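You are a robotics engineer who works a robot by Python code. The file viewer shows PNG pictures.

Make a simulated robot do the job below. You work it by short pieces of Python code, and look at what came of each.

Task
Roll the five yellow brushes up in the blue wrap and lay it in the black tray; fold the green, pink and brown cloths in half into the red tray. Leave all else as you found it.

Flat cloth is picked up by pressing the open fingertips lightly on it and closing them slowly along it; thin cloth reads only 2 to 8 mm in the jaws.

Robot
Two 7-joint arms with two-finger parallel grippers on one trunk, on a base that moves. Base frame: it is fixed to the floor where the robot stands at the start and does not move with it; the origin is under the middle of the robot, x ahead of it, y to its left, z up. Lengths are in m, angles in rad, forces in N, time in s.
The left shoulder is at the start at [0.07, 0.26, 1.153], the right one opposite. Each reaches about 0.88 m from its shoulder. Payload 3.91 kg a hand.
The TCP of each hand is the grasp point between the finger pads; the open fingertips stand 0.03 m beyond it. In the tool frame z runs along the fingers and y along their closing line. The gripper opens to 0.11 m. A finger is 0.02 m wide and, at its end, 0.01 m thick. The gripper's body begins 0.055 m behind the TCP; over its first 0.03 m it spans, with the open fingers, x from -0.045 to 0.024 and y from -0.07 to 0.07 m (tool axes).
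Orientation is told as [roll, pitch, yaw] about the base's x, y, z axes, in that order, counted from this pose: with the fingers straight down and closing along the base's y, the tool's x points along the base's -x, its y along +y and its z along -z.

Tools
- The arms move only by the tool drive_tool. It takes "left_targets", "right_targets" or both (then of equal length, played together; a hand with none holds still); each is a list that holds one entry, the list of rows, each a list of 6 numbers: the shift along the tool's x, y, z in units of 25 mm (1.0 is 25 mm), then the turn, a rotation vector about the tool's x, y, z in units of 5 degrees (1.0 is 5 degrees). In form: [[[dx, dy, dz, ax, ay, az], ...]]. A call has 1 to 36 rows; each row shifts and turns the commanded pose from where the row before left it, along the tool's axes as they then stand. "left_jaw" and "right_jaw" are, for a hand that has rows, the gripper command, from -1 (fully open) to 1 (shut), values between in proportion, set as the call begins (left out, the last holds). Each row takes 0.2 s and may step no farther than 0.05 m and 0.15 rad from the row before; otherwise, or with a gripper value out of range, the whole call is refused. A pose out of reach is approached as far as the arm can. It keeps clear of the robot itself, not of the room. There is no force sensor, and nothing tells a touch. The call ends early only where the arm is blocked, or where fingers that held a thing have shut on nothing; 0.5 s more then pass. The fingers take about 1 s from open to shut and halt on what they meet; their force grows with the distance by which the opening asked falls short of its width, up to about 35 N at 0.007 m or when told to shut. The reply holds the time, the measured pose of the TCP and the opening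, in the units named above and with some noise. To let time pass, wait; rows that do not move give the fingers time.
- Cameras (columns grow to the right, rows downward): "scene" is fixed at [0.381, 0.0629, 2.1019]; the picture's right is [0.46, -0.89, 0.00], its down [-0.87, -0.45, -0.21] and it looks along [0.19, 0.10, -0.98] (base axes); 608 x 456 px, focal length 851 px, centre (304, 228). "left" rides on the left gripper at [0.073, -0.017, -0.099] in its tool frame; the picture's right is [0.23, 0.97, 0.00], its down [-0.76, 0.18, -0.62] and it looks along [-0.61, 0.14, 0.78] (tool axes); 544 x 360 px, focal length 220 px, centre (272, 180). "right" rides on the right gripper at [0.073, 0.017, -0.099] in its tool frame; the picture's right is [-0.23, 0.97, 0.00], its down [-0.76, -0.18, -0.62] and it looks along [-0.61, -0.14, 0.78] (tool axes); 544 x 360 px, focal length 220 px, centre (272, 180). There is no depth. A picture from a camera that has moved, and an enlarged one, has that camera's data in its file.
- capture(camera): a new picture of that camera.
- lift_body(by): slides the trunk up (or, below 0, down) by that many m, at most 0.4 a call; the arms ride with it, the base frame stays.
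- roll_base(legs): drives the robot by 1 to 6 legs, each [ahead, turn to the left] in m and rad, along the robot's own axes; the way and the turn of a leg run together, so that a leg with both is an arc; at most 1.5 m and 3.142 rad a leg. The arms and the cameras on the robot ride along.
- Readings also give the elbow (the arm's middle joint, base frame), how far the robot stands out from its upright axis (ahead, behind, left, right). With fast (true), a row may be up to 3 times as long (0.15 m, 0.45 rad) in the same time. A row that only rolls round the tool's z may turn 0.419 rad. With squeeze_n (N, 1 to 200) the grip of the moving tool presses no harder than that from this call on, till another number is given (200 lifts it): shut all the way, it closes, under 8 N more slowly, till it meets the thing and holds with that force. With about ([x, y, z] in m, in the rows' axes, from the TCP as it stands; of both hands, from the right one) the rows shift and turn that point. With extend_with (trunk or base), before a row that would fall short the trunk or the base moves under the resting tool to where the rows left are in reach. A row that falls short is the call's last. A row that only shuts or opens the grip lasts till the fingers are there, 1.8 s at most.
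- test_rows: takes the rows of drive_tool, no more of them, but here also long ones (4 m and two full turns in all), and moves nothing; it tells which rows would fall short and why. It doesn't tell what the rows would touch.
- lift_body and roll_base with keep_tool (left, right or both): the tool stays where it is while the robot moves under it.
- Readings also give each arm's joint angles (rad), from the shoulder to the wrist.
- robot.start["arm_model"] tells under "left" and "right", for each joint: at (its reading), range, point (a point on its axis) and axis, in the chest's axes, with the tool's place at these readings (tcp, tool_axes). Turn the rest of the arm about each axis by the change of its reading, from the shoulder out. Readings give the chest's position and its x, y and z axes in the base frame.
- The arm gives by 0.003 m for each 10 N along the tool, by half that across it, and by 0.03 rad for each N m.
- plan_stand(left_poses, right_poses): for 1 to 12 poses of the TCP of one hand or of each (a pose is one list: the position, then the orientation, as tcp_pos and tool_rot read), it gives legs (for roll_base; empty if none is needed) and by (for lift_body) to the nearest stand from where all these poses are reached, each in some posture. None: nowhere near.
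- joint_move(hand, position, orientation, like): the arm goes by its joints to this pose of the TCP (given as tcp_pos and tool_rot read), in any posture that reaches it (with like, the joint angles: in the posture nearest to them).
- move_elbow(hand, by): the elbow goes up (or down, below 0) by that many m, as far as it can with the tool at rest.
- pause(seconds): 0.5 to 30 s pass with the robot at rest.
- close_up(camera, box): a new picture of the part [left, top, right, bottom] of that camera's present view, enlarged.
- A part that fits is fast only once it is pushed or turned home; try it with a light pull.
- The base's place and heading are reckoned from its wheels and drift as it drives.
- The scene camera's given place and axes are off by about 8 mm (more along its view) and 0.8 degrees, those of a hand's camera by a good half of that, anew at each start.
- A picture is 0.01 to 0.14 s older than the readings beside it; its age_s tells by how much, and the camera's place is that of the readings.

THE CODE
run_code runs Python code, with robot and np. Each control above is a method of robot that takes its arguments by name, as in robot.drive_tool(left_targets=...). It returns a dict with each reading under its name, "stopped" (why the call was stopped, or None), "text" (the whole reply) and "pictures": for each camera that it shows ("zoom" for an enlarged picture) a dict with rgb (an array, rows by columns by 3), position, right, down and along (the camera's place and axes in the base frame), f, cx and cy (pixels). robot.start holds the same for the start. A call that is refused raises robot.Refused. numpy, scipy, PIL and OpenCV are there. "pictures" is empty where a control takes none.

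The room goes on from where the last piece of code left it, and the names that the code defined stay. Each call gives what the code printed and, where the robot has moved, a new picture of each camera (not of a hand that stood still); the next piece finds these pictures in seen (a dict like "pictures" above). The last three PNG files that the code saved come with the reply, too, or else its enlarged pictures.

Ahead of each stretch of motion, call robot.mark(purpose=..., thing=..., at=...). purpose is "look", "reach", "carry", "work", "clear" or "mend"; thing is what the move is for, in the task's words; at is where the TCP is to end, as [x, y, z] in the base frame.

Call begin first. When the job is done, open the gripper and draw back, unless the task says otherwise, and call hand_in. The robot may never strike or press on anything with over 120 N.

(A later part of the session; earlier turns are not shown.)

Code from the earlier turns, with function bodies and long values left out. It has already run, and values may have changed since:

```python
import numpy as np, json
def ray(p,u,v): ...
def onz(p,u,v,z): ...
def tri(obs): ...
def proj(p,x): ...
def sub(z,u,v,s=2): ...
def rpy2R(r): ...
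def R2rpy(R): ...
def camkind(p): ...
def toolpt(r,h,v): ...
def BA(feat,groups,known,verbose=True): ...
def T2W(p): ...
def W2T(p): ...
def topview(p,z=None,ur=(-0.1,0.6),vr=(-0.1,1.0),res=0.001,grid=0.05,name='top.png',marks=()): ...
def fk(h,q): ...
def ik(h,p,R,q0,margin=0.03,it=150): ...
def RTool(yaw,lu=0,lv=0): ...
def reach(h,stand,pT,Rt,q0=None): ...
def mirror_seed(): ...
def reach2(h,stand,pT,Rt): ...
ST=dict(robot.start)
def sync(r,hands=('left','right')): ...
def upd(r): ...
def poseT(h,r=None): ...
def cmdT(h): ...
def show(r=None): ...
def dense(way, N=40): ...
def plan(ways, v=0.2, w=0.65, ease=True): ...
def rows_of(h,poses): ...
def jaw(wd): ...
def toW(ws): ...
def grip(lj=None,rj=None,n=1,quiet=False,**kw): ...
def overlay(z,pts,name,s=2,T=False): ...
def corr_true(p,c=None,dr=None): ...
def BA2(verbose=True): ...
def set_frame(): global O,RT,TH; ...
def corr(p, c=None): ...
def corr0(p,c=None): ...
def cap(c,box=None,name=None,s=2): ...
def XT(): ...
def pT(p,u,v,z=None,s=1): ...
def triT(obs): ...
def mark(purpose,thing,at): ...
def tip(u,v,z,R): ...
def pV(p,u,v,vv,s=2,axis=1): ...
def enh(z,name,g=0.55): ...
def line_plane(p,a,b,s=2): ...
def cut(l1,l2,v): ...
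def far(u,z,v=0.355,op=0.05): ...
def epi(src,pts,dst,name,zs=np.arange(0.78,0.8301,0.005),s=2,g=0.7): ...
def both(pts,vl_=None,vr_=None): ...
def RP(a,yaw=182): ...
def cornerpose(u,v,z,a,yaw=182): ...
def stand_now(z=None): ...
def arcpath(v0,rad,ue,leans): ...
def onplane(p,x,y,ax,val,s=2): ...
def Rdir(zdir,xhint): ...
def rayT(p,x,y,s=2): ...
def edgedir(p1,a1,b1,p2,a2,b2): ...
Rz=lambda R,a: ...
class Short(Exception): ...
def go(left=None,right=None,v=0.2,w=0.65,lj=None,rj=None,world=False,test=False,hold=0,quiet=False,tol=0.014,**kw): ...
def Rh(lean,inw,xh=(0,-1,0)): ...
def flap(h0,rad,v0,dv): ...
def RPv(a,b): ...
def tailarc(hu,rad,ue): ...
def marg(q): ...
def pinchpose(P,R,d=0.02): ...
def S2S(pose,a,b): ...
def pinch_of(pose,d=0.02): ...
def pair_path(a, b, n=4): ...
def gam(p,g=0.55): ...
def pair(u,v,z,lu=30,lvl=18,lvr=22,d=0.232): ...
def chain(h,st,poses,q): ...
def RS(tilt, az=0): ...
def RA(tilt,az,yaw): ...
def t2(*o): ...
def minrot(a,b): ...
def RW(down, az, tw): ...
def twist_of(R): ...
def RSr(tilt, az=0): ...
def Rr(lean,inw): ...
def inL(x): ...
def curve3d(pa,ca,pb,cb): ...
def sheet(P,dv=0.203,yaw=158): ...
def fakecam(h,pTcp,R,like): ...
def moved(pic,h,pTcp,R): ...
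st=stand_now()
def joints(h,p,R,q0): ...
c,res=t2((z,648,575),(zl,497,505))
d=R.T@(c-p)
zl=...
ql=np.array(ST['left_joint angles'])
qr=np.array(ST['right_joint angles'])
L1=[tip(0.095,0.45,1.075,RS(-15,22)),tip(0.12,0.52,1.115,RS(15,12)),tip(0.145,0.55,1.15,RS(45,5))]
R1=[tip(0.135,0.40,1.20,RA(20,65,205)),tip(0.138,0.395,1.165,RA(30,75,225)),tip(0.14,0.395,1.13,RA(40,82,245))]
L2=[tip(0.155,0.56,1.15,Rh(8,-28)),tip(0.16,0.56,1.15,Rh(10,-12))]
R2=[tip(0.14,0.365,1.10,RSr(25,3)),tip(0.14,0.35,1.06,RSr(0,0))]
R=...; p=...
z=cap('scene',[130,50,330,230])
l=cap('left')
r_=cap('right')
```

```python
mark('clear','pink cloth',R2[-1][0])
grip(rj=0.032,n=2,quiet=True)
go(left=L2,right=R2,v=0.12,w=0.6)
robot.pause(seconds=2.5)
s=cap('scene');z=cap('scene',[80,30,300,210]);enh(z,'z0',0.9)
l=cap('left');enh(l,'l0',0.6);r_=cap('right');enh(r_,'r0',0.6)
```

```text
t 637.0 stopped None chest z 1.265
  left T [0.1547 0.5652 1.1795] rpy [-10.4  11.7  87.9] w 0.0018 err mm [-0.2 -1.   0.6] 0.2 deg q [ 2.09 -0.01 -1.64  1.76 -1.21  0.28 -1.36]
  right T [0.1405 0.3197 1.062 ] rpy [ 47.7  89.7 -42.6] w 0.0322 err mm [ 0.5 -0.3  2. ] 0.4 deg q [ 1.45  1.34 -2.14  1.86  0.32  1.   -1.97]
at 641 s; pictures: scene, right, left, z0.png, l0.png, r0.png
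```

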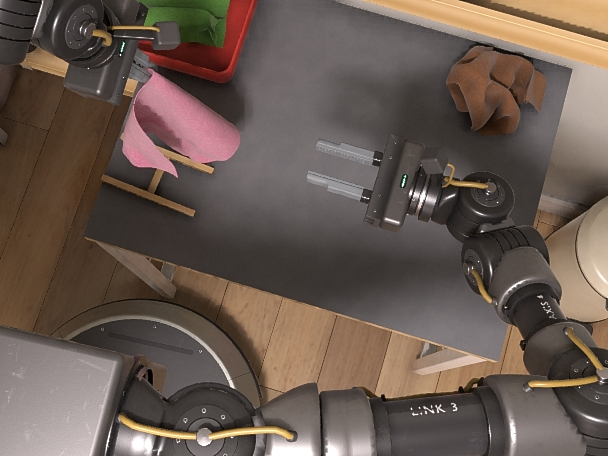

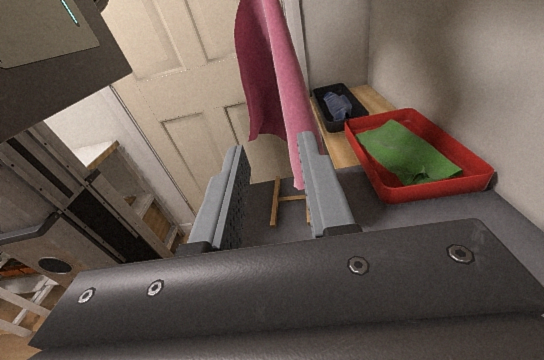

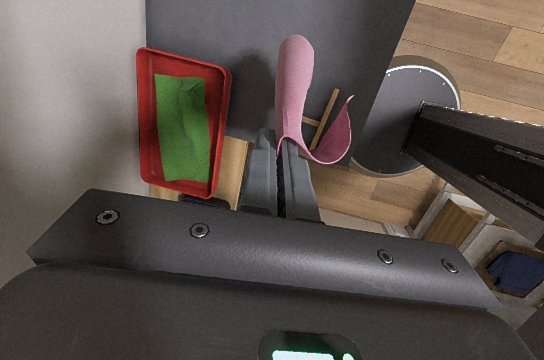

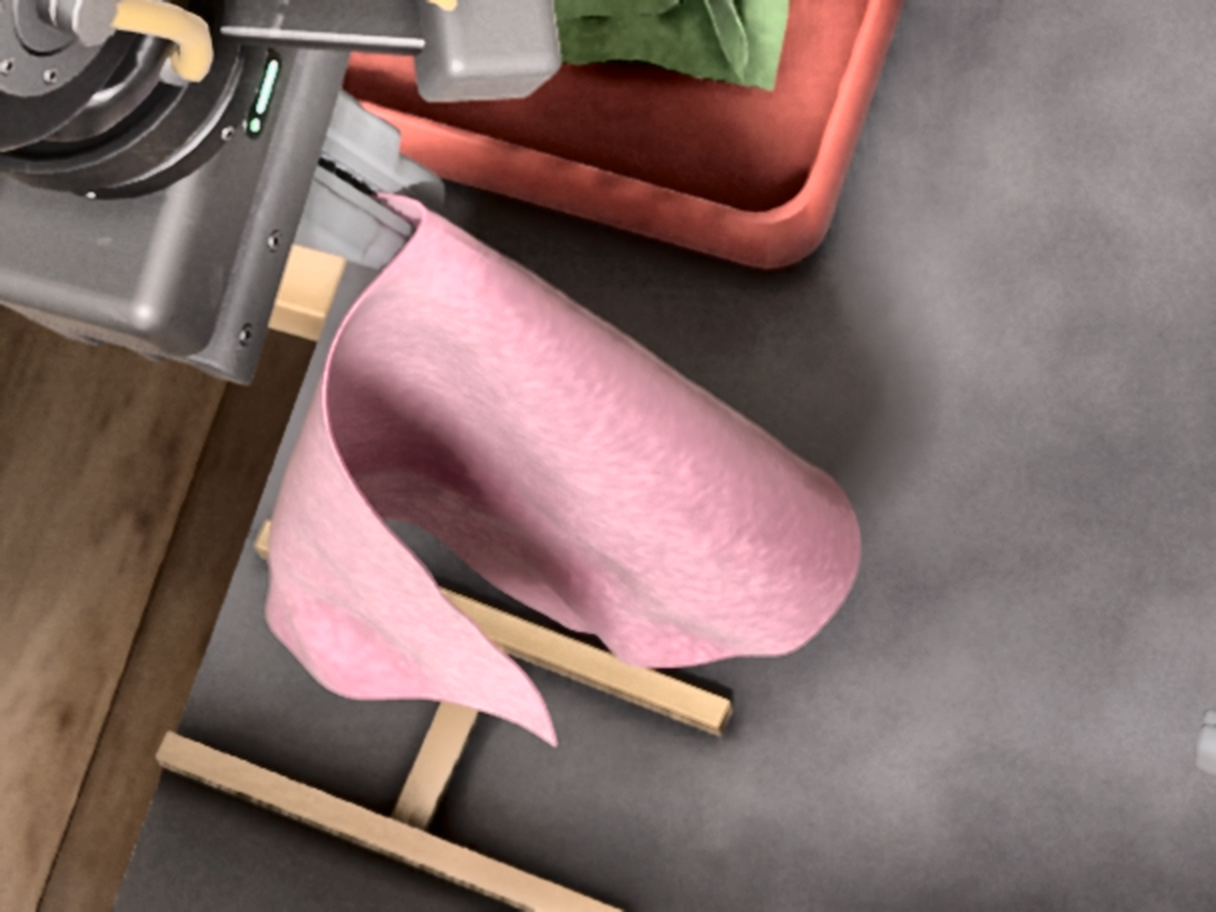

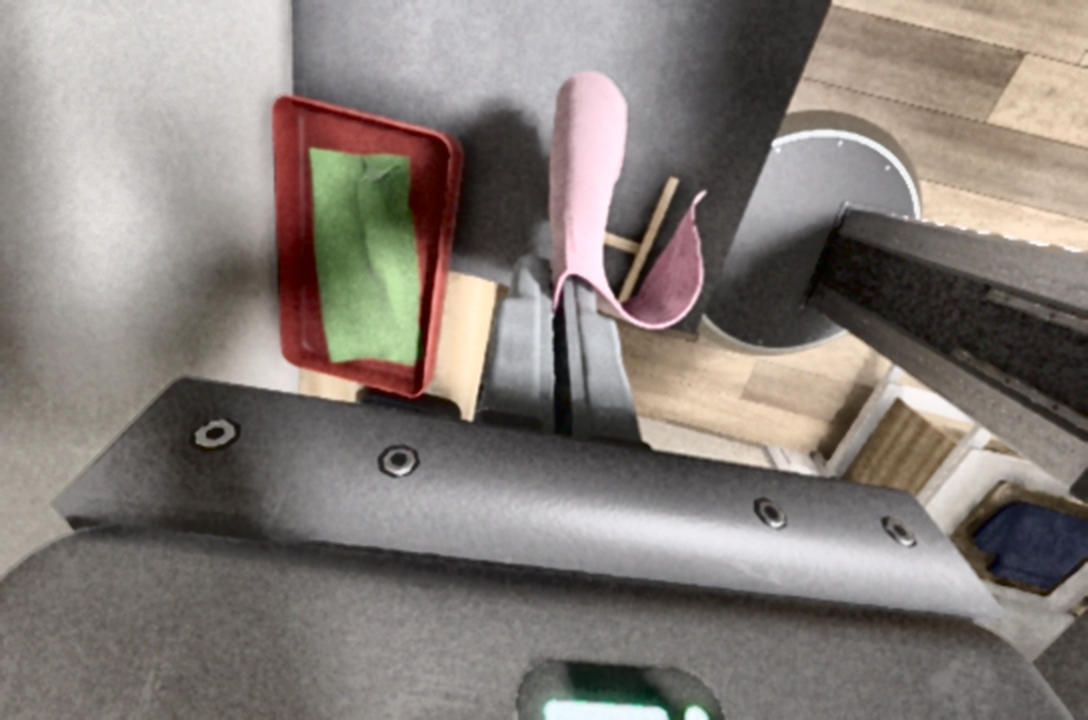

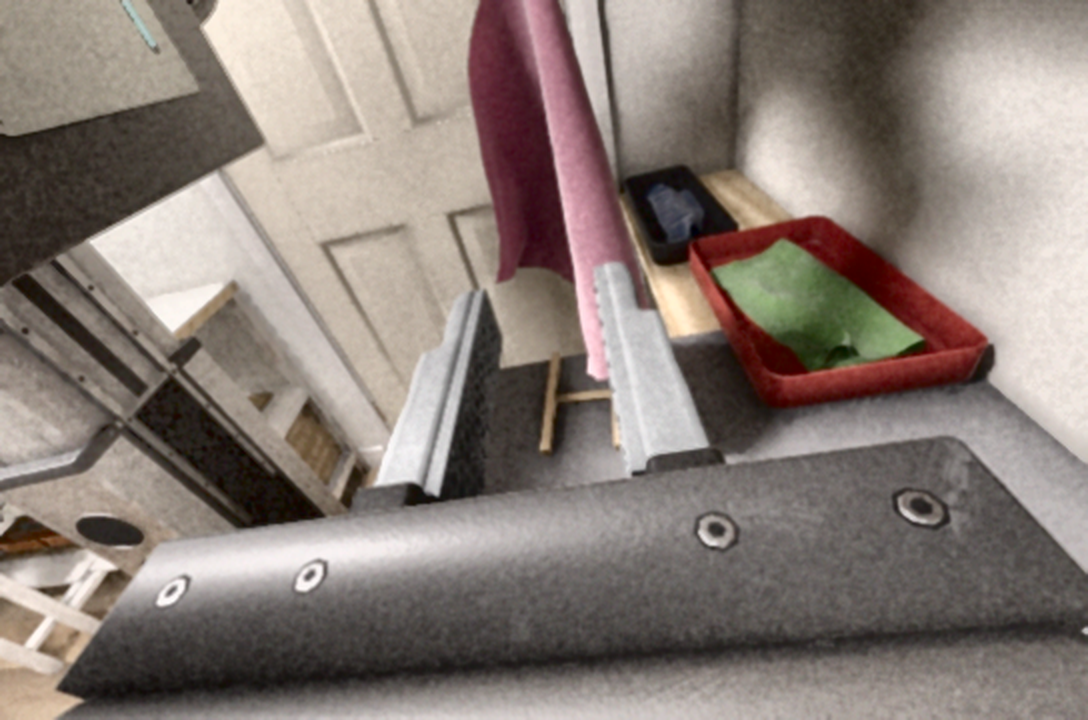

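```python
zl=cap('left',[270,20,390,180]);enh(zl,'z1',0.7)
zr=cap('right',[190,20,350,200]);enh(zr,'z2',0.6)
print(t2((z,556,745),(l,706,191),(r_,498,282)))
print(t2((z,556,745),(l,706,191)),t2((z,556,745),(r_,498,282)))
```

```text
(array([0.0881, 0.5202, 0.9864]), array([0.0027, 0.0026, 0.0008]))
(array([0.0884, 0.5201, 0.9887]), array([0.0026, 0.0026])) (array([0.0888, 0.5176, 0.9878]), array([0.0009, 0.0009]))
at 641 s; pictures: z1.png, z2.png
```

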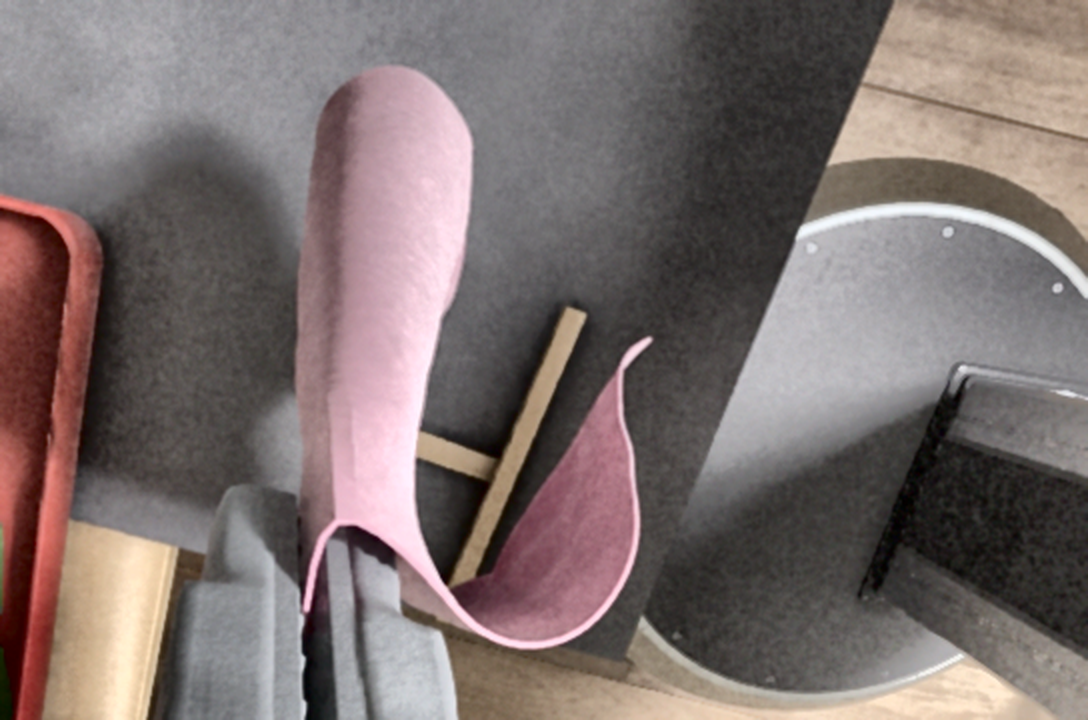

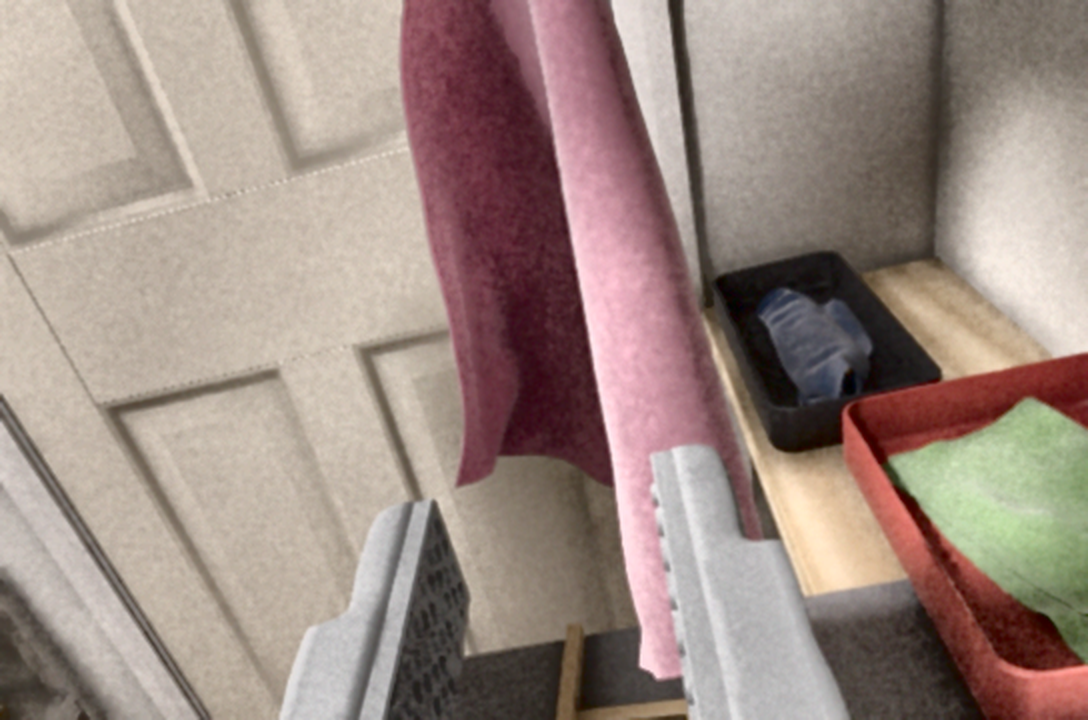

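```python
def trace(pa,A,pb,B):
    B=np.array(B,float);cand=[B[i]+(B[i+1]-B[i])*t for i in range(len(B)-1) for t in np.linspace(0,1,15)]
    out=[]
    for a in A:
        best=min([(t2((pa,)+tuple(a),(pb,x,y))[1][0],x,y) for x,y in cand])
        P=t2((pa,)+tuple(a),(pb,best[1],best[2]))[0];out.append(P);print(a,'res %.4f'%best[0],np.round(best[1:]),P)
    return np.array(out)
print('corner',t2((z,556,745),(zl,651,339),(zr,458,486)),t2((z,556,745),(zr,458,486)))
print('top edge');trace(z,[(545,708),(520,668),(480,628),(440,590),(380,520)],zr,[(458,486),(463,460),(457,410),(447,330),(425,220),(405,120),(402,40)])
print('low edge');trace(z,[(520,728),(470,708),(420,698),(350,698)],zr,[(458,486),(480,480),(493,470),(497,458),(540,456),(575,465),(610,486)])
print('lobe',t2((z,860,545),(zl,395,66)),t2((z,790,655),(zl,470,140)),t2((z,790,655),(zr,642,665)))
```

```text
corner (array([0.0875, 0.5199, 0.9863]), array([0.003 , 0.0027, 0.0012])) (array([0.0884, 0.5174, 0.9875]), array([0.0014, 0.0014]))
top edge
(545, 708) res 0.0001 [459. 424.] [0.0939 0.5193 1.0094]
(520, 668) res 0.0001 [451. 359.] [0.0972 0.524  1.0312]
(480, 628) res 0.0001 [438. 283.] [0.099  0.5318 1.0542]
(440, 590) res 0.0000 [422. 206.] [0.1001 0.539  1.0765]
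(380, 520) res 0.0001 [403.  74.] [0.1041 0.5496 1.1114]
low edge
(520, 728) res 0.0001 [480. 480.] [0.0929 0.5302 0.9809]
(470, 708) res 0.0000 [492. 471.] [0.0954 0.546  0.9757]
(420, 698) res 0.0000 [496. 462.] [0.095  0.5608 0.9718]
(350, 698) res 0.0000 [496. 461.] [0.0915 0.5815 0.9624]
lobe (array([0.1777, 0.4661, 0.9396]), array([0.0026, 0.0026])) (array([0.1486, 0.4782, 0.9167]), array([0.001, 0.001])) (array([0.1447, 0.4753, 0.9237]), array([0.0029, 0.0029]))
at 641 s; pictures: none, as the robot has not moved
```

```python
show()
Cc=np.array([0.0882,0.518,0.9872]);Rg=RSr(10,14)
tp=Cc+0.023*Rg[:,2]+0.0095*Rg[:,0]+[0.001,0,0];print(tp)
Rw=[tip(0.095,0.42,1.02,RSr(6,9)),tip(*(tp-0.05*Rg[:,2]),Rg),tip(*tp,Rg)]
q=np.array(ST['right_joint angles'])
for p,R in Rw:
    q,e,J=joints('right',p,R,q);print(np.round(q,2),'e %.4f m %.2f'%(e,marg(q)),'elbow',np.round(J[3],2),'wrist',np.round(J[4],2))
r=go(right=Rw,test=True)
if 'every row' in r['text']:
    mark('reach','pink cloth corner',Rw[-1][0])
    go(right=Rw,v=[0.16,0.14,0.08])
    zr=cap('right',[180,60,360,230]);enh(zr,'z2',0.6)
    z=cap('scene',[110,110,250,220]);enh(z,'z0',0.9)
    zl=cap('left',[300,30,420,180]);enh(zl,'z1',0.7)
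```

```text
t 637.0 stopped None chest z 1.265
  left T [0.1547 0.5652 1.1795] rpy [-10.4  11.7  87.9] w 0.0018 err mm [-0.2 -1.   0.6] 0.2 deg q [ 2.09 -0.01 -1.64  1.76 -1.21  0.28 -1.36]
  right T [0.1405 0.3197 1.062 ] rpy [ 47.7  89.7 -42.6] w 0.0322 err mm [ 0.5 -0.3  2. ] 0.4 deg q [ 1.45  1.34 -2.14  1.86  0.32  1.   -1.97]
[0.0951 0.5416 0.9926]
[ 1.4   1.33 -2.25  2.16  0.29  0.53 -2.2 ] e 0.0000 m 0.32 elbow [-0.08 -0.    1.23] wrist [0.02 0.15 1.07]
[ 1.29  1.15 -2.25  2.31  0.39  0.13 -2.29] e 0.0000 m 0.20 elbow [-0.03  0.03  1.2 ] wrist [0.01 0.21 1.06]
[ 1.25  0.99 -2.22  2.28  0.45  0.   -2.28] e 0.0001 m 0.23 elbow [0.02 0.06 1.18] wrist [0.02 0.26 1.04]
7 rows: every row is in reach
t 643.7 stopped None chest z 1.2651
  left T [0.1543 0.5648 1.1793] rpy [-10.4  11.7  87.9] w 0.0018 err mm [-0.6 -1.5  0.4] 0.2 deg q [ 2.09 -0.01 -1.64  1.76 -1.21  0.28 -1.36]
  right T [0.0881 0.5129 0.9995] rpy [  -1.4   80.1 -105.5] w 0.0322 err mm [ 0.1 -0.   1.7] 0.3 deg q [ 1.19  1.02 -2.11  2.28  0.38  0.   -2.28]
at 644 s; pictures: scene, right, z2.png, z0.png, z1.png
```

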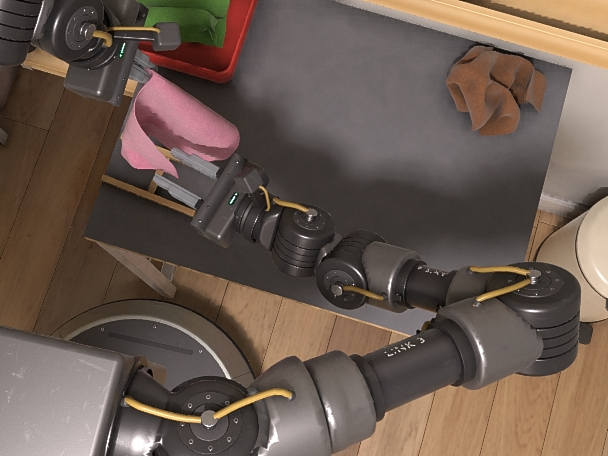

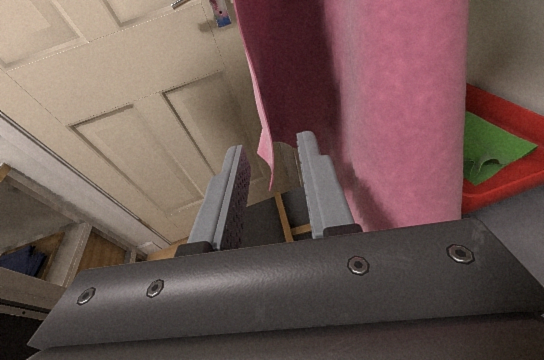

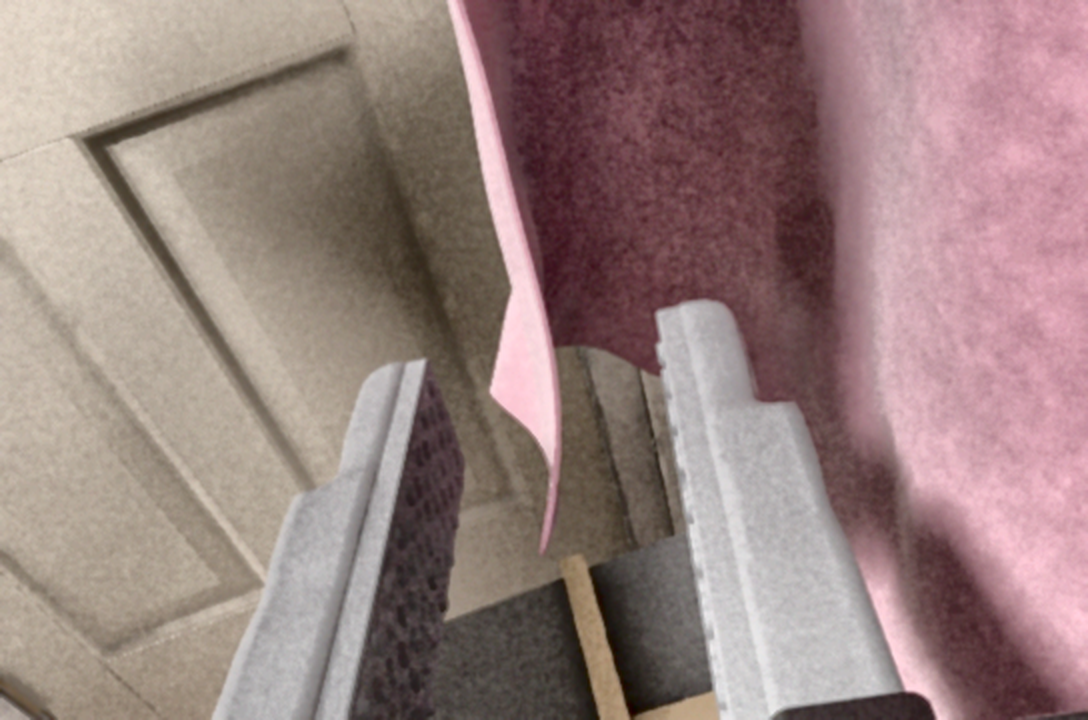

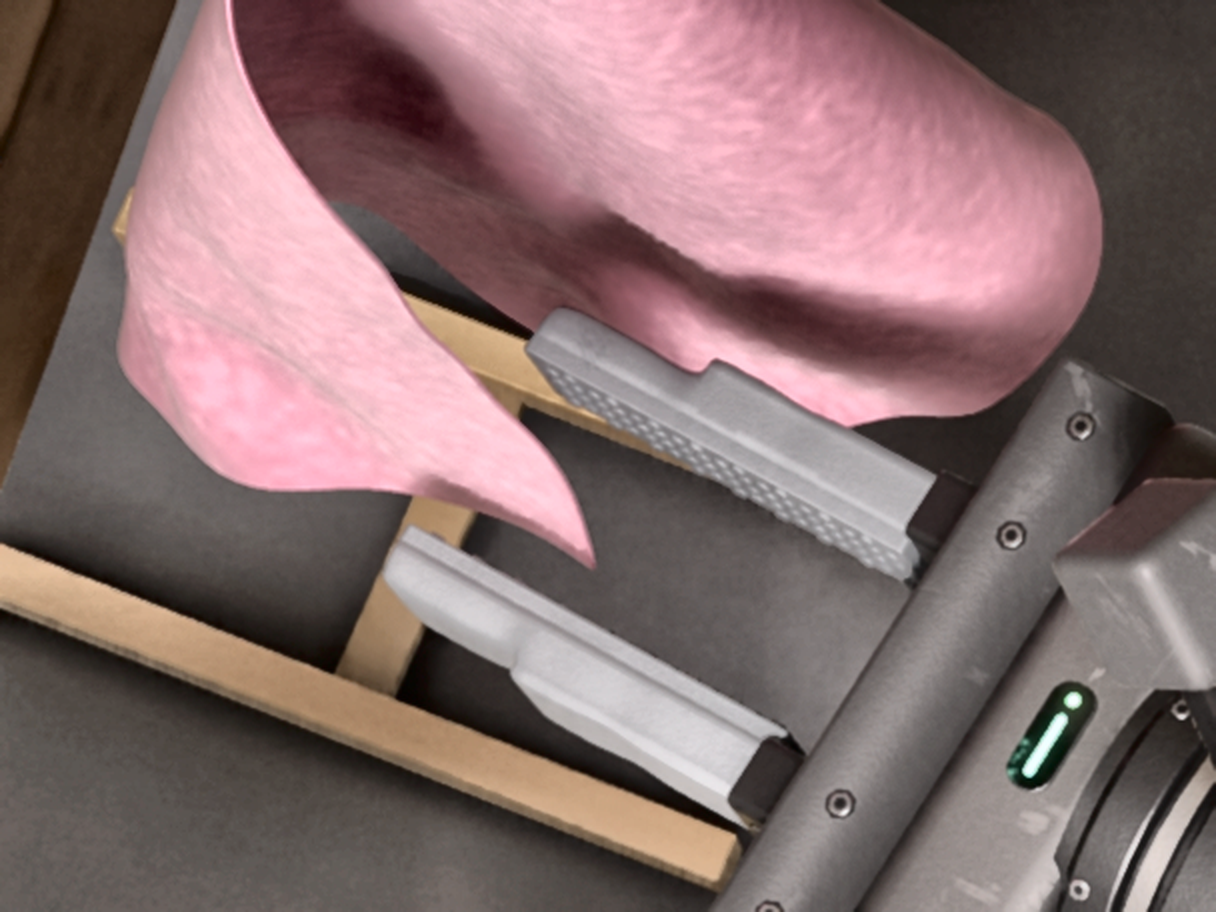

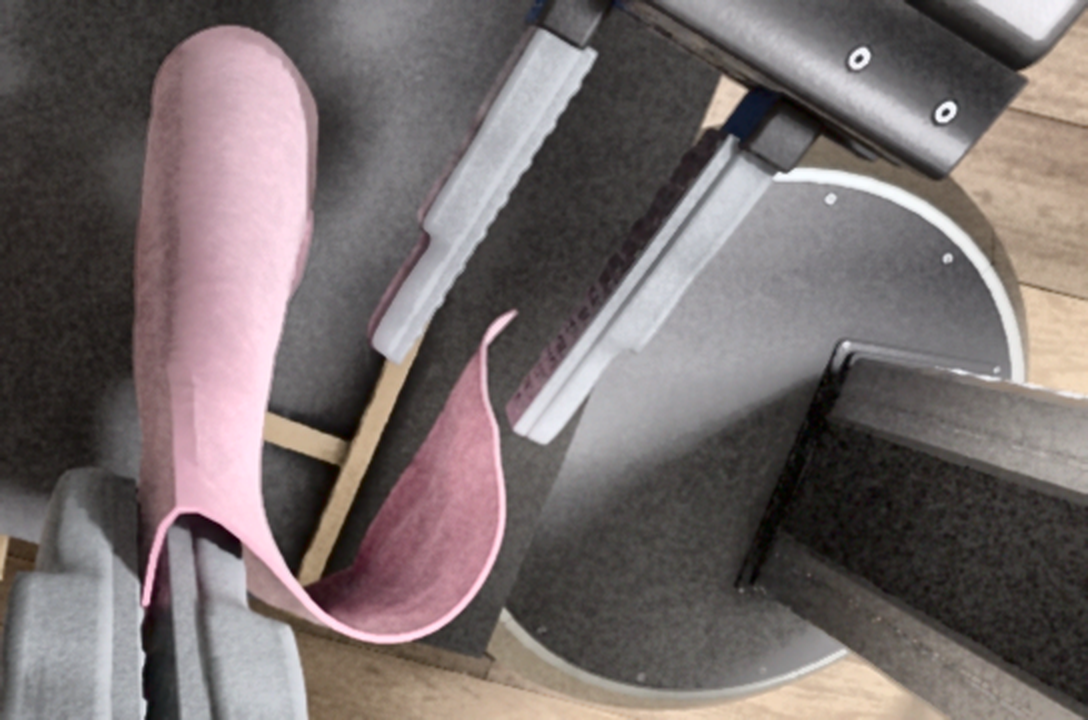

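```python
c,res=t2((z,595,568),(zr,542,554));p,R=poseT('right');d=R.T@(c-p);print(c,res,'in tool',d)
c2,res=t2((z,595,568),(zl,515,313));print(c2,res,R.T@(c2-p))
if abs(d[1])<0.008 and d[2]<0.013 and -0.018<d[0]<-0.002:
    mark('reach','pink cloth corner',p)
    grip(rj=0,n=5,squeeze_n=15)
    zr=cap('right',[180,60,360,230]);enh(zr,'z2',0.6)
```

```text
[0.0862 0.5185 0.988 ] [0.001 0.001] in tool [-0.0104 -0.0031  0.0069]
[0.0865 0.5202 0.9884] [0.0015 0.0015] [-0.0098 -0.0033  0.0085]
t 646.6 stopped None chest z 1.2651
  left T [0.1545 0.5649 1.1792] rpy [-10.4  11.7  87.9] w 0.0018 err mm [-0.4 -1.3  0.3] 0.2 deg q [ 2.09 -0.01 -1.64  1.76 -1.21  0.28 -1.36]
  right T [0.0886 0.5125 0.9991] rpy [  -0.4   79.8 -104.4] w 0.0018 err mm [ 0.7 -0.4  1.3] 0.2 deg q [ 1.19  1.02 -2.11  2.29  0.37 -0.   -2.28]
at 647 s; pictures: scene, right, z2.png
```

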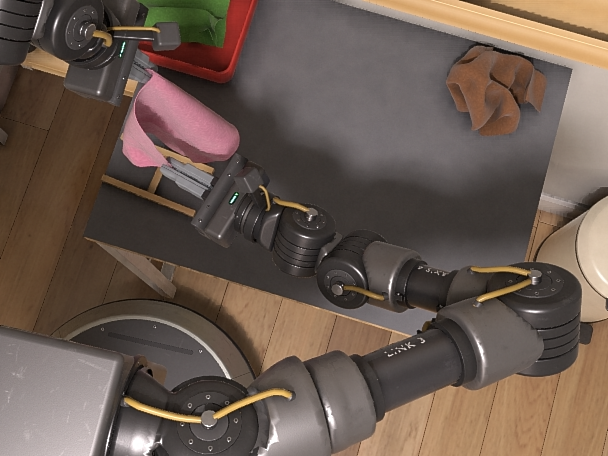

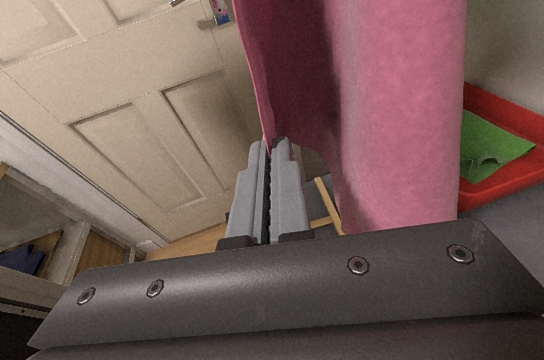

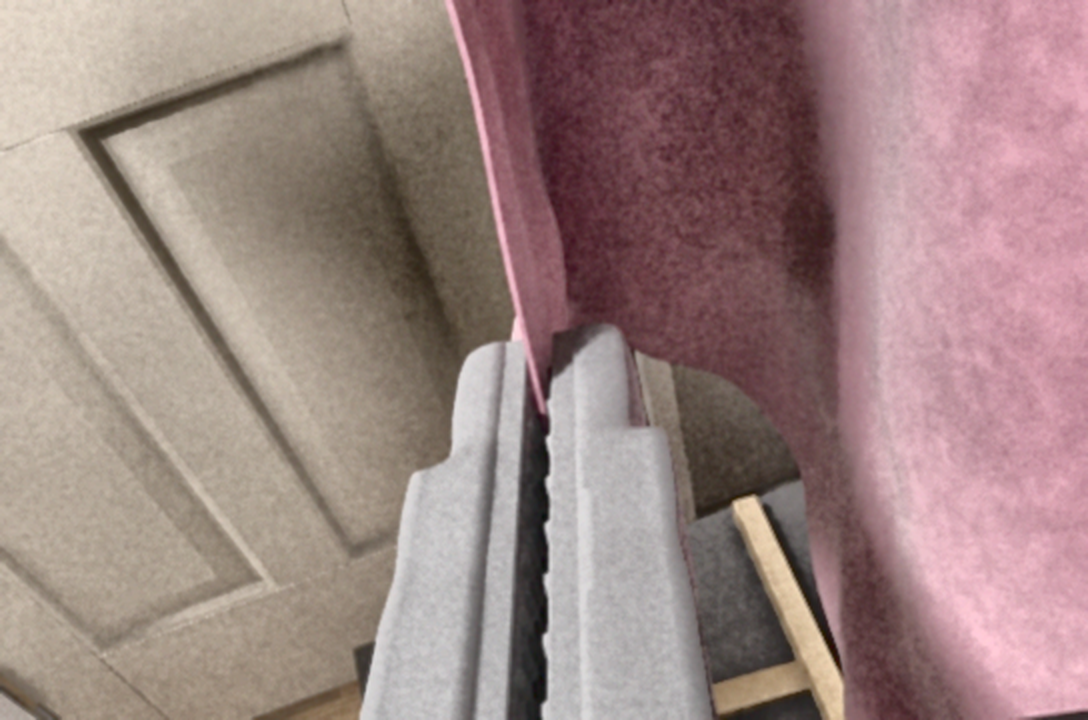

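```python
Ls=[tip(0.165,0.62,1.16,Rh(11,-12)),tip(0.17,0.68,1.16,Rh(14,-12)),tip(0.18,0.745,1.135,Rh(18,-10)),tip(0.195,0.80,1.085,Rh(24,-8))]
Rs=[tip(0.105,0.54,0.995,RSr(28,14)),tip(0.125,0.54,1.03,RSr(48,16)),tip(0.16,0.555,1.065,Rr(16,24)),tip(0.195,0.587,1.085,Rr(24,11))]
def sheet2(P,dv=0.213,il=-8,ir=11):
    return [tip(u,v,z,Rh(l,il)) for u,z,l,v in P],[tip(u,v-dv,z,Rr(l,ir)) for u,z,l,v in P]
P=[(0.262,1.045,35,0.80),(0.285,1.015,37,0.80),(0.32,0.985,41,0.80),(0.37,0.968,45,0.80),(0.435,0.96,48,0.80),(0.457,0.94,50,0.80),(0.45,0.91,48,0.80),(0.415,0.873,38,0.80),(0.368,0.831,24,0.80),(0.345,0.802,20,0.80)]
La,Ra=sheet2(P)
for h,W in(('left',Ls+La),('right',Rs+Ra)):
    q=np.array(ST[h+'_joint angles'])
    for p,R in W:
        q,e,J=joints(h,p,R,q);print(h,np.round(q,2),'e %.4f m %.2f'%(e,marg(q)),'elbow',np.round(J[3],2),'wrist',np.round(J[4],2))
r=go(left=Ls+La,right=Rs+Ra,test=True)
```

```text
left [ 2.1   0.15 -1.64  1.88 -1.22  0.28 -1.4 ] e 0.0001 m 0.25 elbow [0.07 0.92 1.46] wrist [0.09 0.68 1.44]
left [ 2.11  0.3  -1.65  2.02 -1.22  0.23 -1.44] e 0.0001 m 0.24 elbow [0.06 0.98 1.45] wrist [0.08 0.74 1.44]
left [ 2.08  0.45 -1.71  2.13 -1.23  0.11 -1.51] e 0.0001 m 0.23 elbow [0.05 1.03 1.43] wrist [0.08 0.8  1.41]
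left [ 1.99  0.56 -1.8   2.22 -1.22 -0.13 -1.59] e 0.0003 m 0.25 elbow [0.04 1.07 1.4 ] wrist [0.08 0.84 1.36]
left [ 1.84  0.56 -1.84  2.09 -1.11 -0.45 -1.78] e 0.0000 m 0.36 elbow [0.06 1.07 1.35] wrist [0.13 0.85 1.3 ]
left [ 1.75  0.55 -1.86  2.01 -1.03 -0.54 -1.9 ] e 0.0001 m 0.44 elbow [0.07 1.07 1.32] wrist [0.15 0.85 1.26]
left [ 1.65  0.55 -1.87  1.89 -0.88 -0.63 -2.08] e 0.0002 m 0.59 elbow [0.07 1.06 1.28] wrist [0.17 0.86 1.22]
left [ 1.58  0.52 -1.88  1.71 -0.7  -0.63 -2.29] e 0.0001 m 0.69 elbow [0.08 1.06 1.26] wrist [0.2  0.87 1.19]
left [ 1.53  0.44 -1.88  1.45 -0.55 -0.53 -2.46] e 0.0002 m 0.54 elbow [0.09 1.03 1.24] wrist [0.24 0.87 1.17]
left [ 1.48  0.4  -1.91  1.33 -0.44 -0.51 -2.54] e 0.0000 m 0.47 elbow [0.09 1.02 1.22] wrist [0.26 0.87 1.14]
left [ 1.44  0.39 -1.92  1.3  -0.42 -0.49 -2.54] e 0.0000 m 0.46 elbow [0.09 1.01 1.21] wrist [0.25 0.87 1.11]
left [ 1.42  0.38 -1.9   1.29 -0.59 -0.4  -2.46] e 0.0001 m 0.54 elbow [0.09 1.01 1.2 ] wrist [0.25 0.86 1.11]
left [ 1.4   0.34 -1.88  1.23 -0.78 -0.24 -2.39] e 0.0003 m 0.61 elbow [0.1  0.99 1.19] wrist [0.26 0.85 1.1 ]
left [ 1.36  0.33 -1.89  1.22 -0.79 -0.21 -2.38] e 0.0000 m 0.62 elbow [0.09 0.99 1.18] wrist [0.26 0.85 1.08]
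right [ 1.48  0.98 -2.13  2.38  0.02 -0.27 -1.98] e 0.0000 m 0.13 elbow [0.04 0.07 1.23] wrist [0.06 0.28 1.13]
right [ 1.91  0.74 -2.15  2.41 -0.44 -0.3  -1.35] e 0.0000 m 0.10 elbow [0.09 0.13 1.35] wrist [0.09 0.35 1.25]
right [ 2.15  0.45 -2.13  2.31 -0.69 -0.18 -1.35] e 0.0000 m 0.20 elbow [0.1  0.23 1.44] wrist [0.1  0.44 1.33]
right [ 2.25  0.15 -2.12  2.17 -0.86 -0.13 -1.15] e 0.0000 m 0.34 elbow [0.09 0.34 1.49] wrist [0.08 0.53 1.36]
right [ 2.11  0.11 -2.23  2.06 -0.84 -0.41 -1.26] e 0.0002 m 0.34 elbow [0.12 0.36 1.44] wrist [0.12 0.54 1.3 ]
right [ 2.03  0.1  -2.27  1.99 -0.8  -0.49 -1.34] e 0.0001 m 0.29 elbow [0.13 0.36 1.41] wrist [0.14 0.54 1.26]
right [ 1.93  0.1  -2.32  1.88 -0.73 -0.58 -1.45] e 0.0001 m 0.25 elbow [0.15 0.36 1.38] wrist [0.17 0.54 1.22]
right [ 1.86  0.1  -2.36  1.71 -0.62 -0.6  -1.61] e 0.0001 m 0.21 elbow [0.16 0.36 1.35] wrist [0.2  0.53 1.2 ]
right [ 1.79  0.08 -2.39  1.46 -0.49 -0.51 -1.78] e 0.0001 m 0.17 elbow [0.16 0.37 1.32] wrist [0.25 0.52 1.18]
right [ 1.72  0.06 -2.42  1.35 -0.42 -0.51 -1.84] e 0.0000 m 0.14 elbow [0.16 0.38 1.3 ] wrist [0.27 0.52 1.15]
right [ 1.67  0.05 -2.44  1.32 -0.4  -0.5  -1.85] e 0.0000 m 0.13 elbow [0.16 0.38 1.28] wrist [0.26 0.52 1.12]
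right [ 1.64  0.06 -2.41  1.32 -0.46 -0.36 -1.81] e 0.0001 m 0.16 elbow [0.16 0.38 1.27] wrist [0.26 0.52 1.11]
right [ 1.6   0.06 -2.38  1.29 -0.53 -0.15 -1.78] e 0.0002 m 0.19 elbow [0.16 0.38 1.25] wrist [0.26 0.53 1.1 ]
right [ 1.55  0.05 -2.38  1.28 -0.53 -0.11 -1.78] e 0.0000 m 0.19 elbow [0.16 0.38 1.23] wrist [0.25 0.53 1.08]
25 rows: every row is in reach
at 647 s; pictures: scene
```

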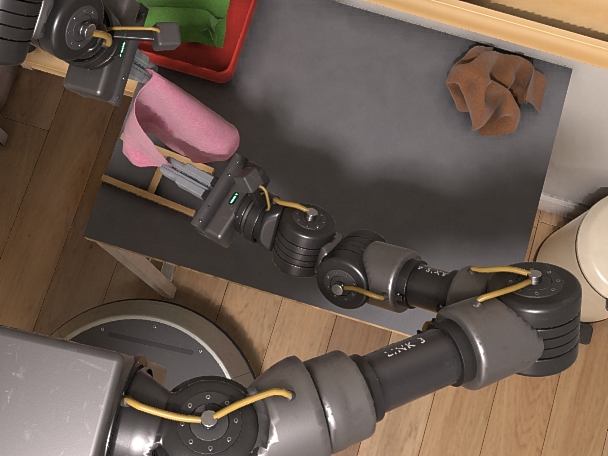

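```python
l=cap('left')
l624=moved(l,'left',np.array([0.0543,0.4957,1.0358]),RS(-40,15))
print('wall side underside',onplane(l624,160,0,0,0.497),onplane(l624,290,118,0,0.497))
for zz in (1.25,1.3,1.35):
    print(zz,'front from left cam',onplane(l624,405,0,2,zz),onplane(l624,447,160,2,zz),' from scene',onplane(s,700,0,2,zz),onplane(s,1216,135,2,zz))
```

```text
wall side underside [0.497  0.2678 1.311 ] [0.497  0.0896 1.3087]
1.25 front from left cam [0.2014 0.3572 1.25  ] [0.2464 0.145  1.25  ]  from scene [0.2749 0.3478 1.25  ] [0.2801 0.0623 1.25  ]
1.3 front from left cam [0.237  0.2999 1.3   ] [0.292  0.0407 1.3   ]  from scene [0.2501 0.3439 1.3   ] [0.2549 0.0751 1.3   ]
1.35 front from left cam [0.2727 0.2426 1.35  ] [ 0.3377 -0.0637  1.35  ]  from scene [0.2252 0.3399 1.35  ] [0.2298 0.0878 1.35  ]
at 647 s; pictures: none, as the robot has not moved
```

```python
def shelfd(J):
    pts=[J[2]+(J[3]-J[2])*t for t in np.linspace(0,1,8)]+[J[3]+(J[4]-J[3])*t for t in np.linspace(0,1,12)]+[J[5],J[6]]
    return min(np.hypot(max(0.245-p[0],0),max(1.31-p[2],0,p[2]-1.36)) for p in pts)
def pathclear(h,W,q,stn=None):
    global st
    old=st
    if stn is not None: st=stn
    out=[]
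    for p,R in W:
        q,e,J=joints(h,p,R,q);out.append((round(shelfd(J),3),round(marg(q),2),round(e,3)))
    st=old
    return out
st=stand_now()
qr=np.array(ST['right_joint angles']);ql=np.array(ST['left_joint angles'])
Lg,Rg_=sheet([(u,z_,l_,0.04,0.803) for u,z_,l_,v_ in P])
print('green right',[x[0] for x in pathclear('right',Rs[:3]+Rg_,qr)])
for ir in (11,18):
  for dz in (0,-0.08):
    La,Ra=sheet2(P,ir=ir);o=pathclear('right',Rs+Ra,qr,stand_now(st[3]+dz))
    print(ir,dz,[float(x[0]) for x in o],'marg',min(x[1] for x in o),'e',max(x[2] for x in o))
print('left',[float(x[0]) for x in pathclear('left',Ls+La,ql)])
print(W2T(ST['right_elbow']),joints('right',*poseT('right'),qr)[2][3])
```

```text
green right [np.float64(0.222), np.float64(0.155), np.float64(0.147), np.float64(0.103), np.float64(0.091), np.float64(0.082), np.float64(0.082), np.float64(0.089), np.float64(0.104), np.float64(0.118), np.float64(0.124), np.float64(0.137), np.float64(0.153)]
11 0 [0.222, 0.155, 0.147, 0.139, 0.124, 0.105, 0.088, 0.074, 0.065, 0.074, 0.085, 0.091, 0.099, 0.111] marg 0.1 e 0.0
11 -0.08 [0.219, 0.174, 0.15, 0.139, 0.139, 0.127, 0.113, 0.095, 0.081, 0.087, 0.095, 0.098, 0.103, 0.111] marg 0.03 e 0.002
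18 0 [0.222, 0.155, 0.147, 0.139, 0.114, 0.097, 0.083, 0.074, 0.07, 0.081, 0.092, 0.098, 0.107, 0.121] marg 0.1 e 0.0
18 -0.08 [0.219, 0.174, 0.15, 0.139, 0.131, 0.119, 0.105, 0.091, 0.082, 0.089, 0.097, 0.101, 0.107, 0.116] marg 0.03 e 0.002
left [0.111, 0.114, 0.117, 0.139, 0.121, 0.11, 0.118, 0.129, 0.13, 0.148, 0.165, 0.169, 0.174, 0.191]
[0.0079 0.0573 1.168 ] [0.0081 0.0574 1.1675]
at 647 s; pictures: none, as the robot has not moved
```

```python
mark('carry','pink cloth',Rs[-1][0])
go(left=Ls,right=Rs,v=0.13,w=0.6)
robot.pause(seconds=1.5)
s=cap('scene');z=cap('scene',[0,0,220,165]);enh(z,'z0',0.9)
l=cap('left');enh(l,'l0',0.6);r_=cap('right');enh(r_,'r0',0.6)
```

```text
t 649.9 stopped None chest z 1.2646
  left T [0.1827 0.8032 1.1121] rpy [-24.2   7.1  86.5] w 0.0018 err mm [-0.2 -0.9 -0. ] 0.3 deg q [ 1.98  0.56 -1.78  2.22 -1.23 -0.13 -1.59]
  right T [0.1835 0.5808 1.1141] rpy [ 24.2  10.1 -85.6] w 0.0018 err mm [ 0.5 -0.5  2.2] 0.3 deg q [ 2.26  0.15 -2.13  2.17 -0.85 -0.11 -1.15]
at 652 s; pictures: scene, right, left, z0.png, l0.png, r0.png
```

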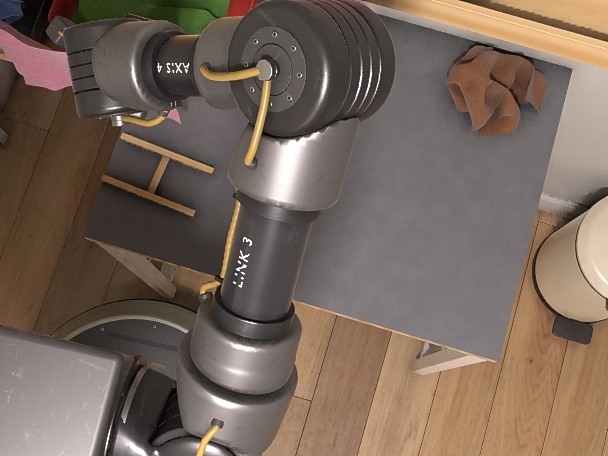

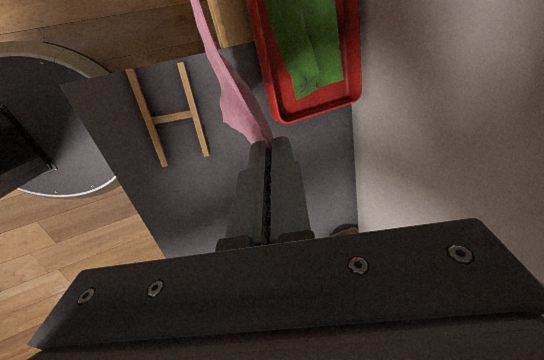

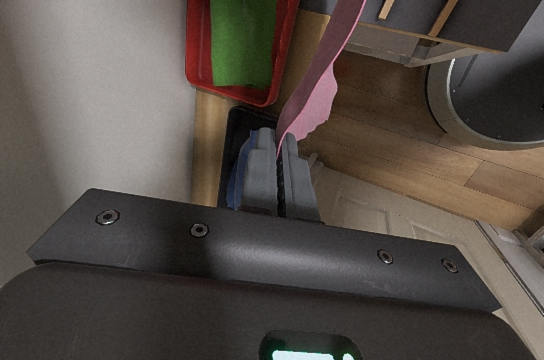

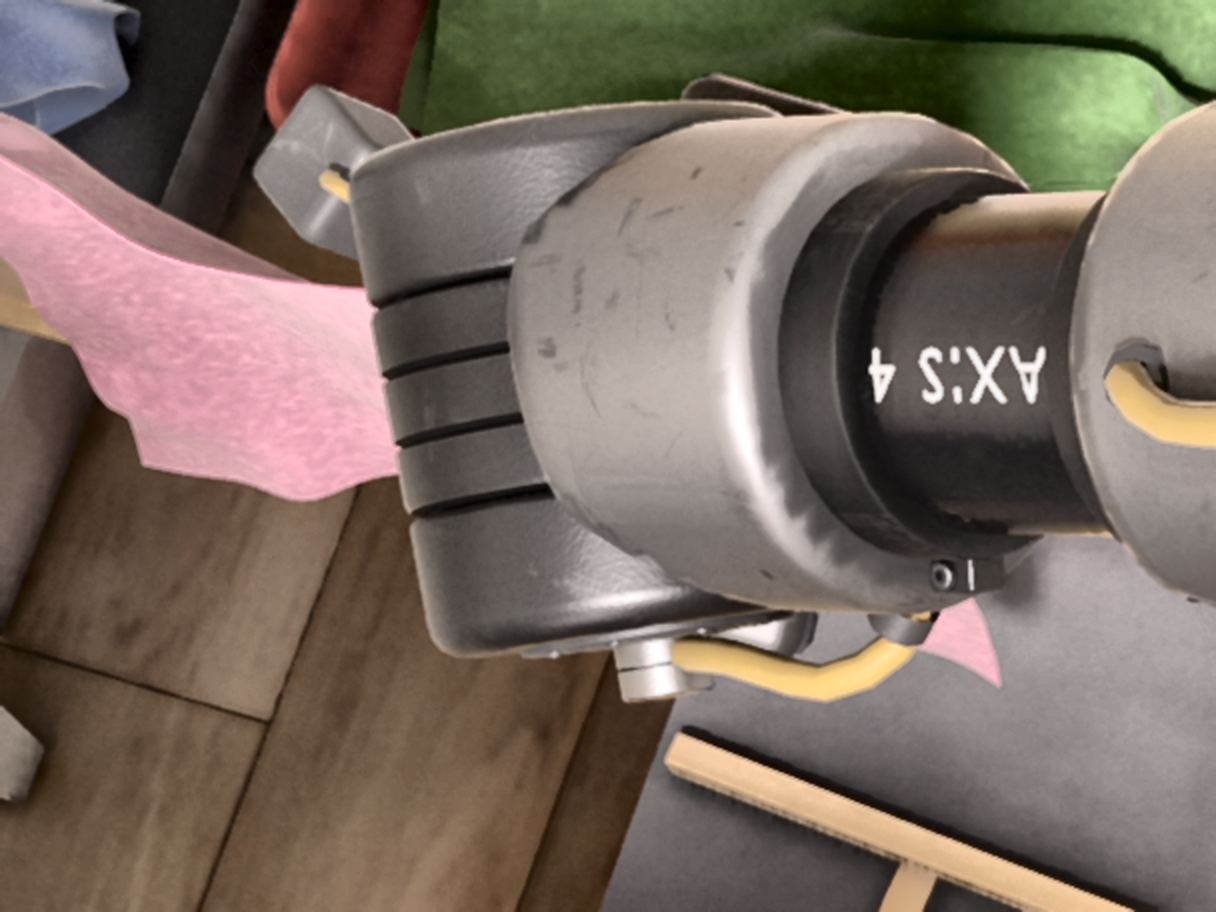

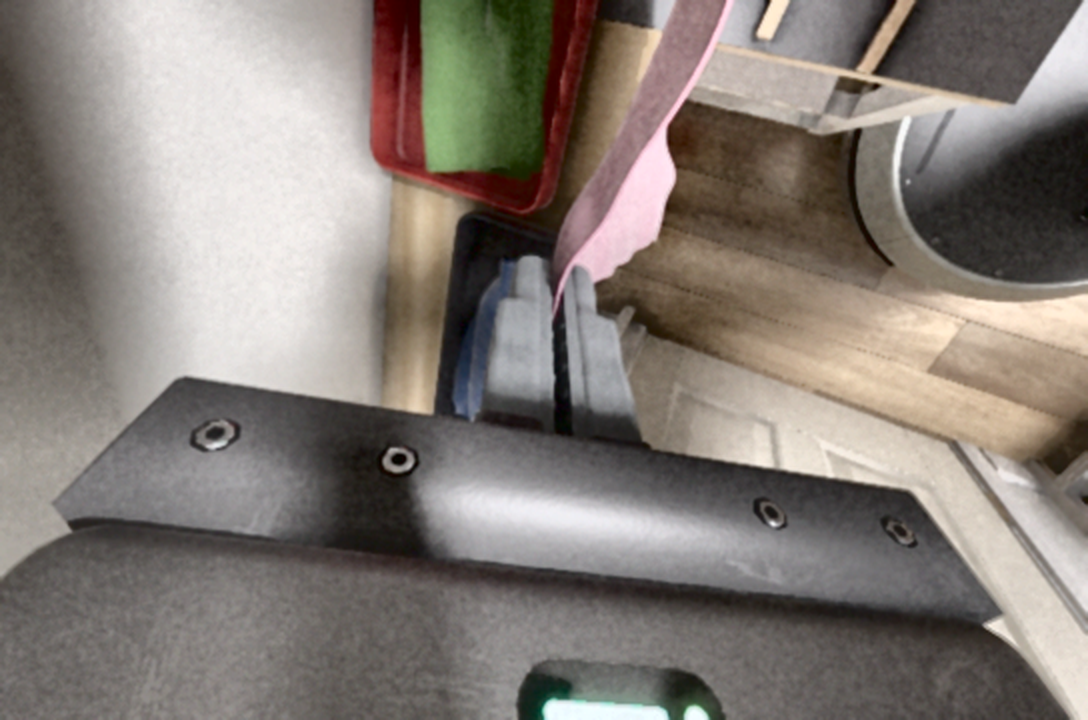

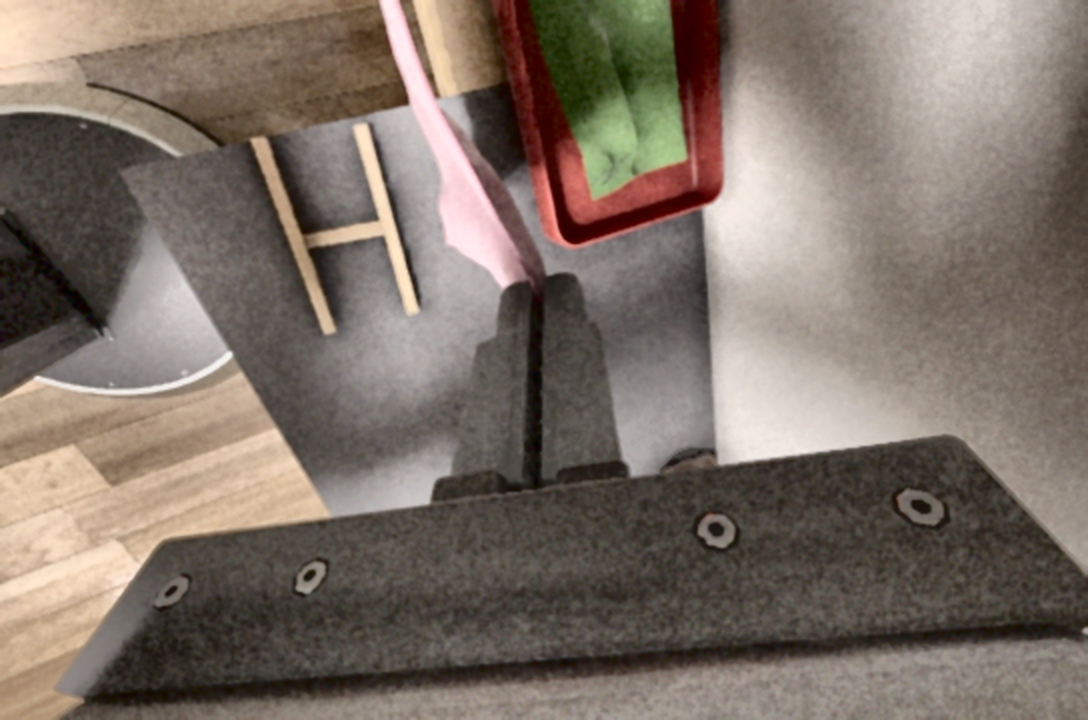

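```python
print('BL',t2((z,142,464),(l,657,240)));print('BR',t2((z,1000,686),(r_,447,244)))
for h in('left','right'):
    p,R=poseT(h);print(h,'tip',p+0.03*R[:,2],'corner',p+R@[-0.01,0,0.006])
```

```text
BL (array([0.1868, 0.8179, 0.8646]), array([0.0018, 0.0018]))
BR (array([0.1989, 0.5737, 0.8459]), array([0.0022, 0.0022]))
left tip [0.1948 0.7991 1.0849] corner [0.1857 0.8123 1.1054]
right tip [0.1954 0.5865 1.0872] corner [0.1867 0.5721 1.107 ]
at 652 s; pictures: none, as the robot has not moved
```

```python
P1=[(0.262,1.045,36,0.798),(0.285,1.015,39,0.798),(0.32,0.986,43,0.798),(0.37,0.968,47,0.798),(0.435,0.96,51,0.798),(0.457,0.942,52,0.798)]
La,Ra=sheet2(P1,dv=0.215,il=-8,ir=12)
Ra=[(p-[0,0,0.002],R) for p,R in Ra]
o=pathclear('right',Ra,np.array(ST['right_joint angles']));print(o)
r=go(left=La,right=Ra,test=True)
if 'every row' in r['text']:
    mark('work','pink cloth',La[-1][0])
    go(left=La,right=Ra,v=0.09,w=0.5)
    s=cap('scene');z=cap('scene',[40,0,280,110]);enh(z,'z0',0.8)
    l=cap('left');enh(l,'l0',0.6);r_=cap('right');enh(r_,'r0',0.6)
```

```text
[(np.float64(0.124), np.float64(0.32), np.float64(0.0)), (np.float64(0.107), np.float64(0.28), np.float64(0.0)), (np.float64(0.089), np.float64(0.23), np.float64(0.0)), (np.float64(0.075), np.float64(0.19), np.float64(0.0)), (np.float64(0.069), np.float64(0.15), np.float64(0.0)), (np.float64(0.076), np.float64(0.13), np.float64(0.0))]
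9 rows: every row is in reach
t 656.0 stopped None chest z 1.263
  left T [0.4336 0.8018 0.961 ] rpy [-52.5   5.1  83.8] w 0.0018 err mm [-0.  -0.4  0.7] 0.3 deg q [ 1.49  0.4  -1.94  1.36 -0.39 -0.55 -2.53]
  right T [0.4347 0.577  0.9596] rpy [ 52.4   7.6 -80.4] w 0.0018 err mm [0.8 0.2 1.5] 0.4 deg q [ 1.61  0.2  -2.16  1.37 -0.45 -0.62 -2.11]
at 656 s; pictures: scene, right, left, z0.png, l0.png, r0.png
```

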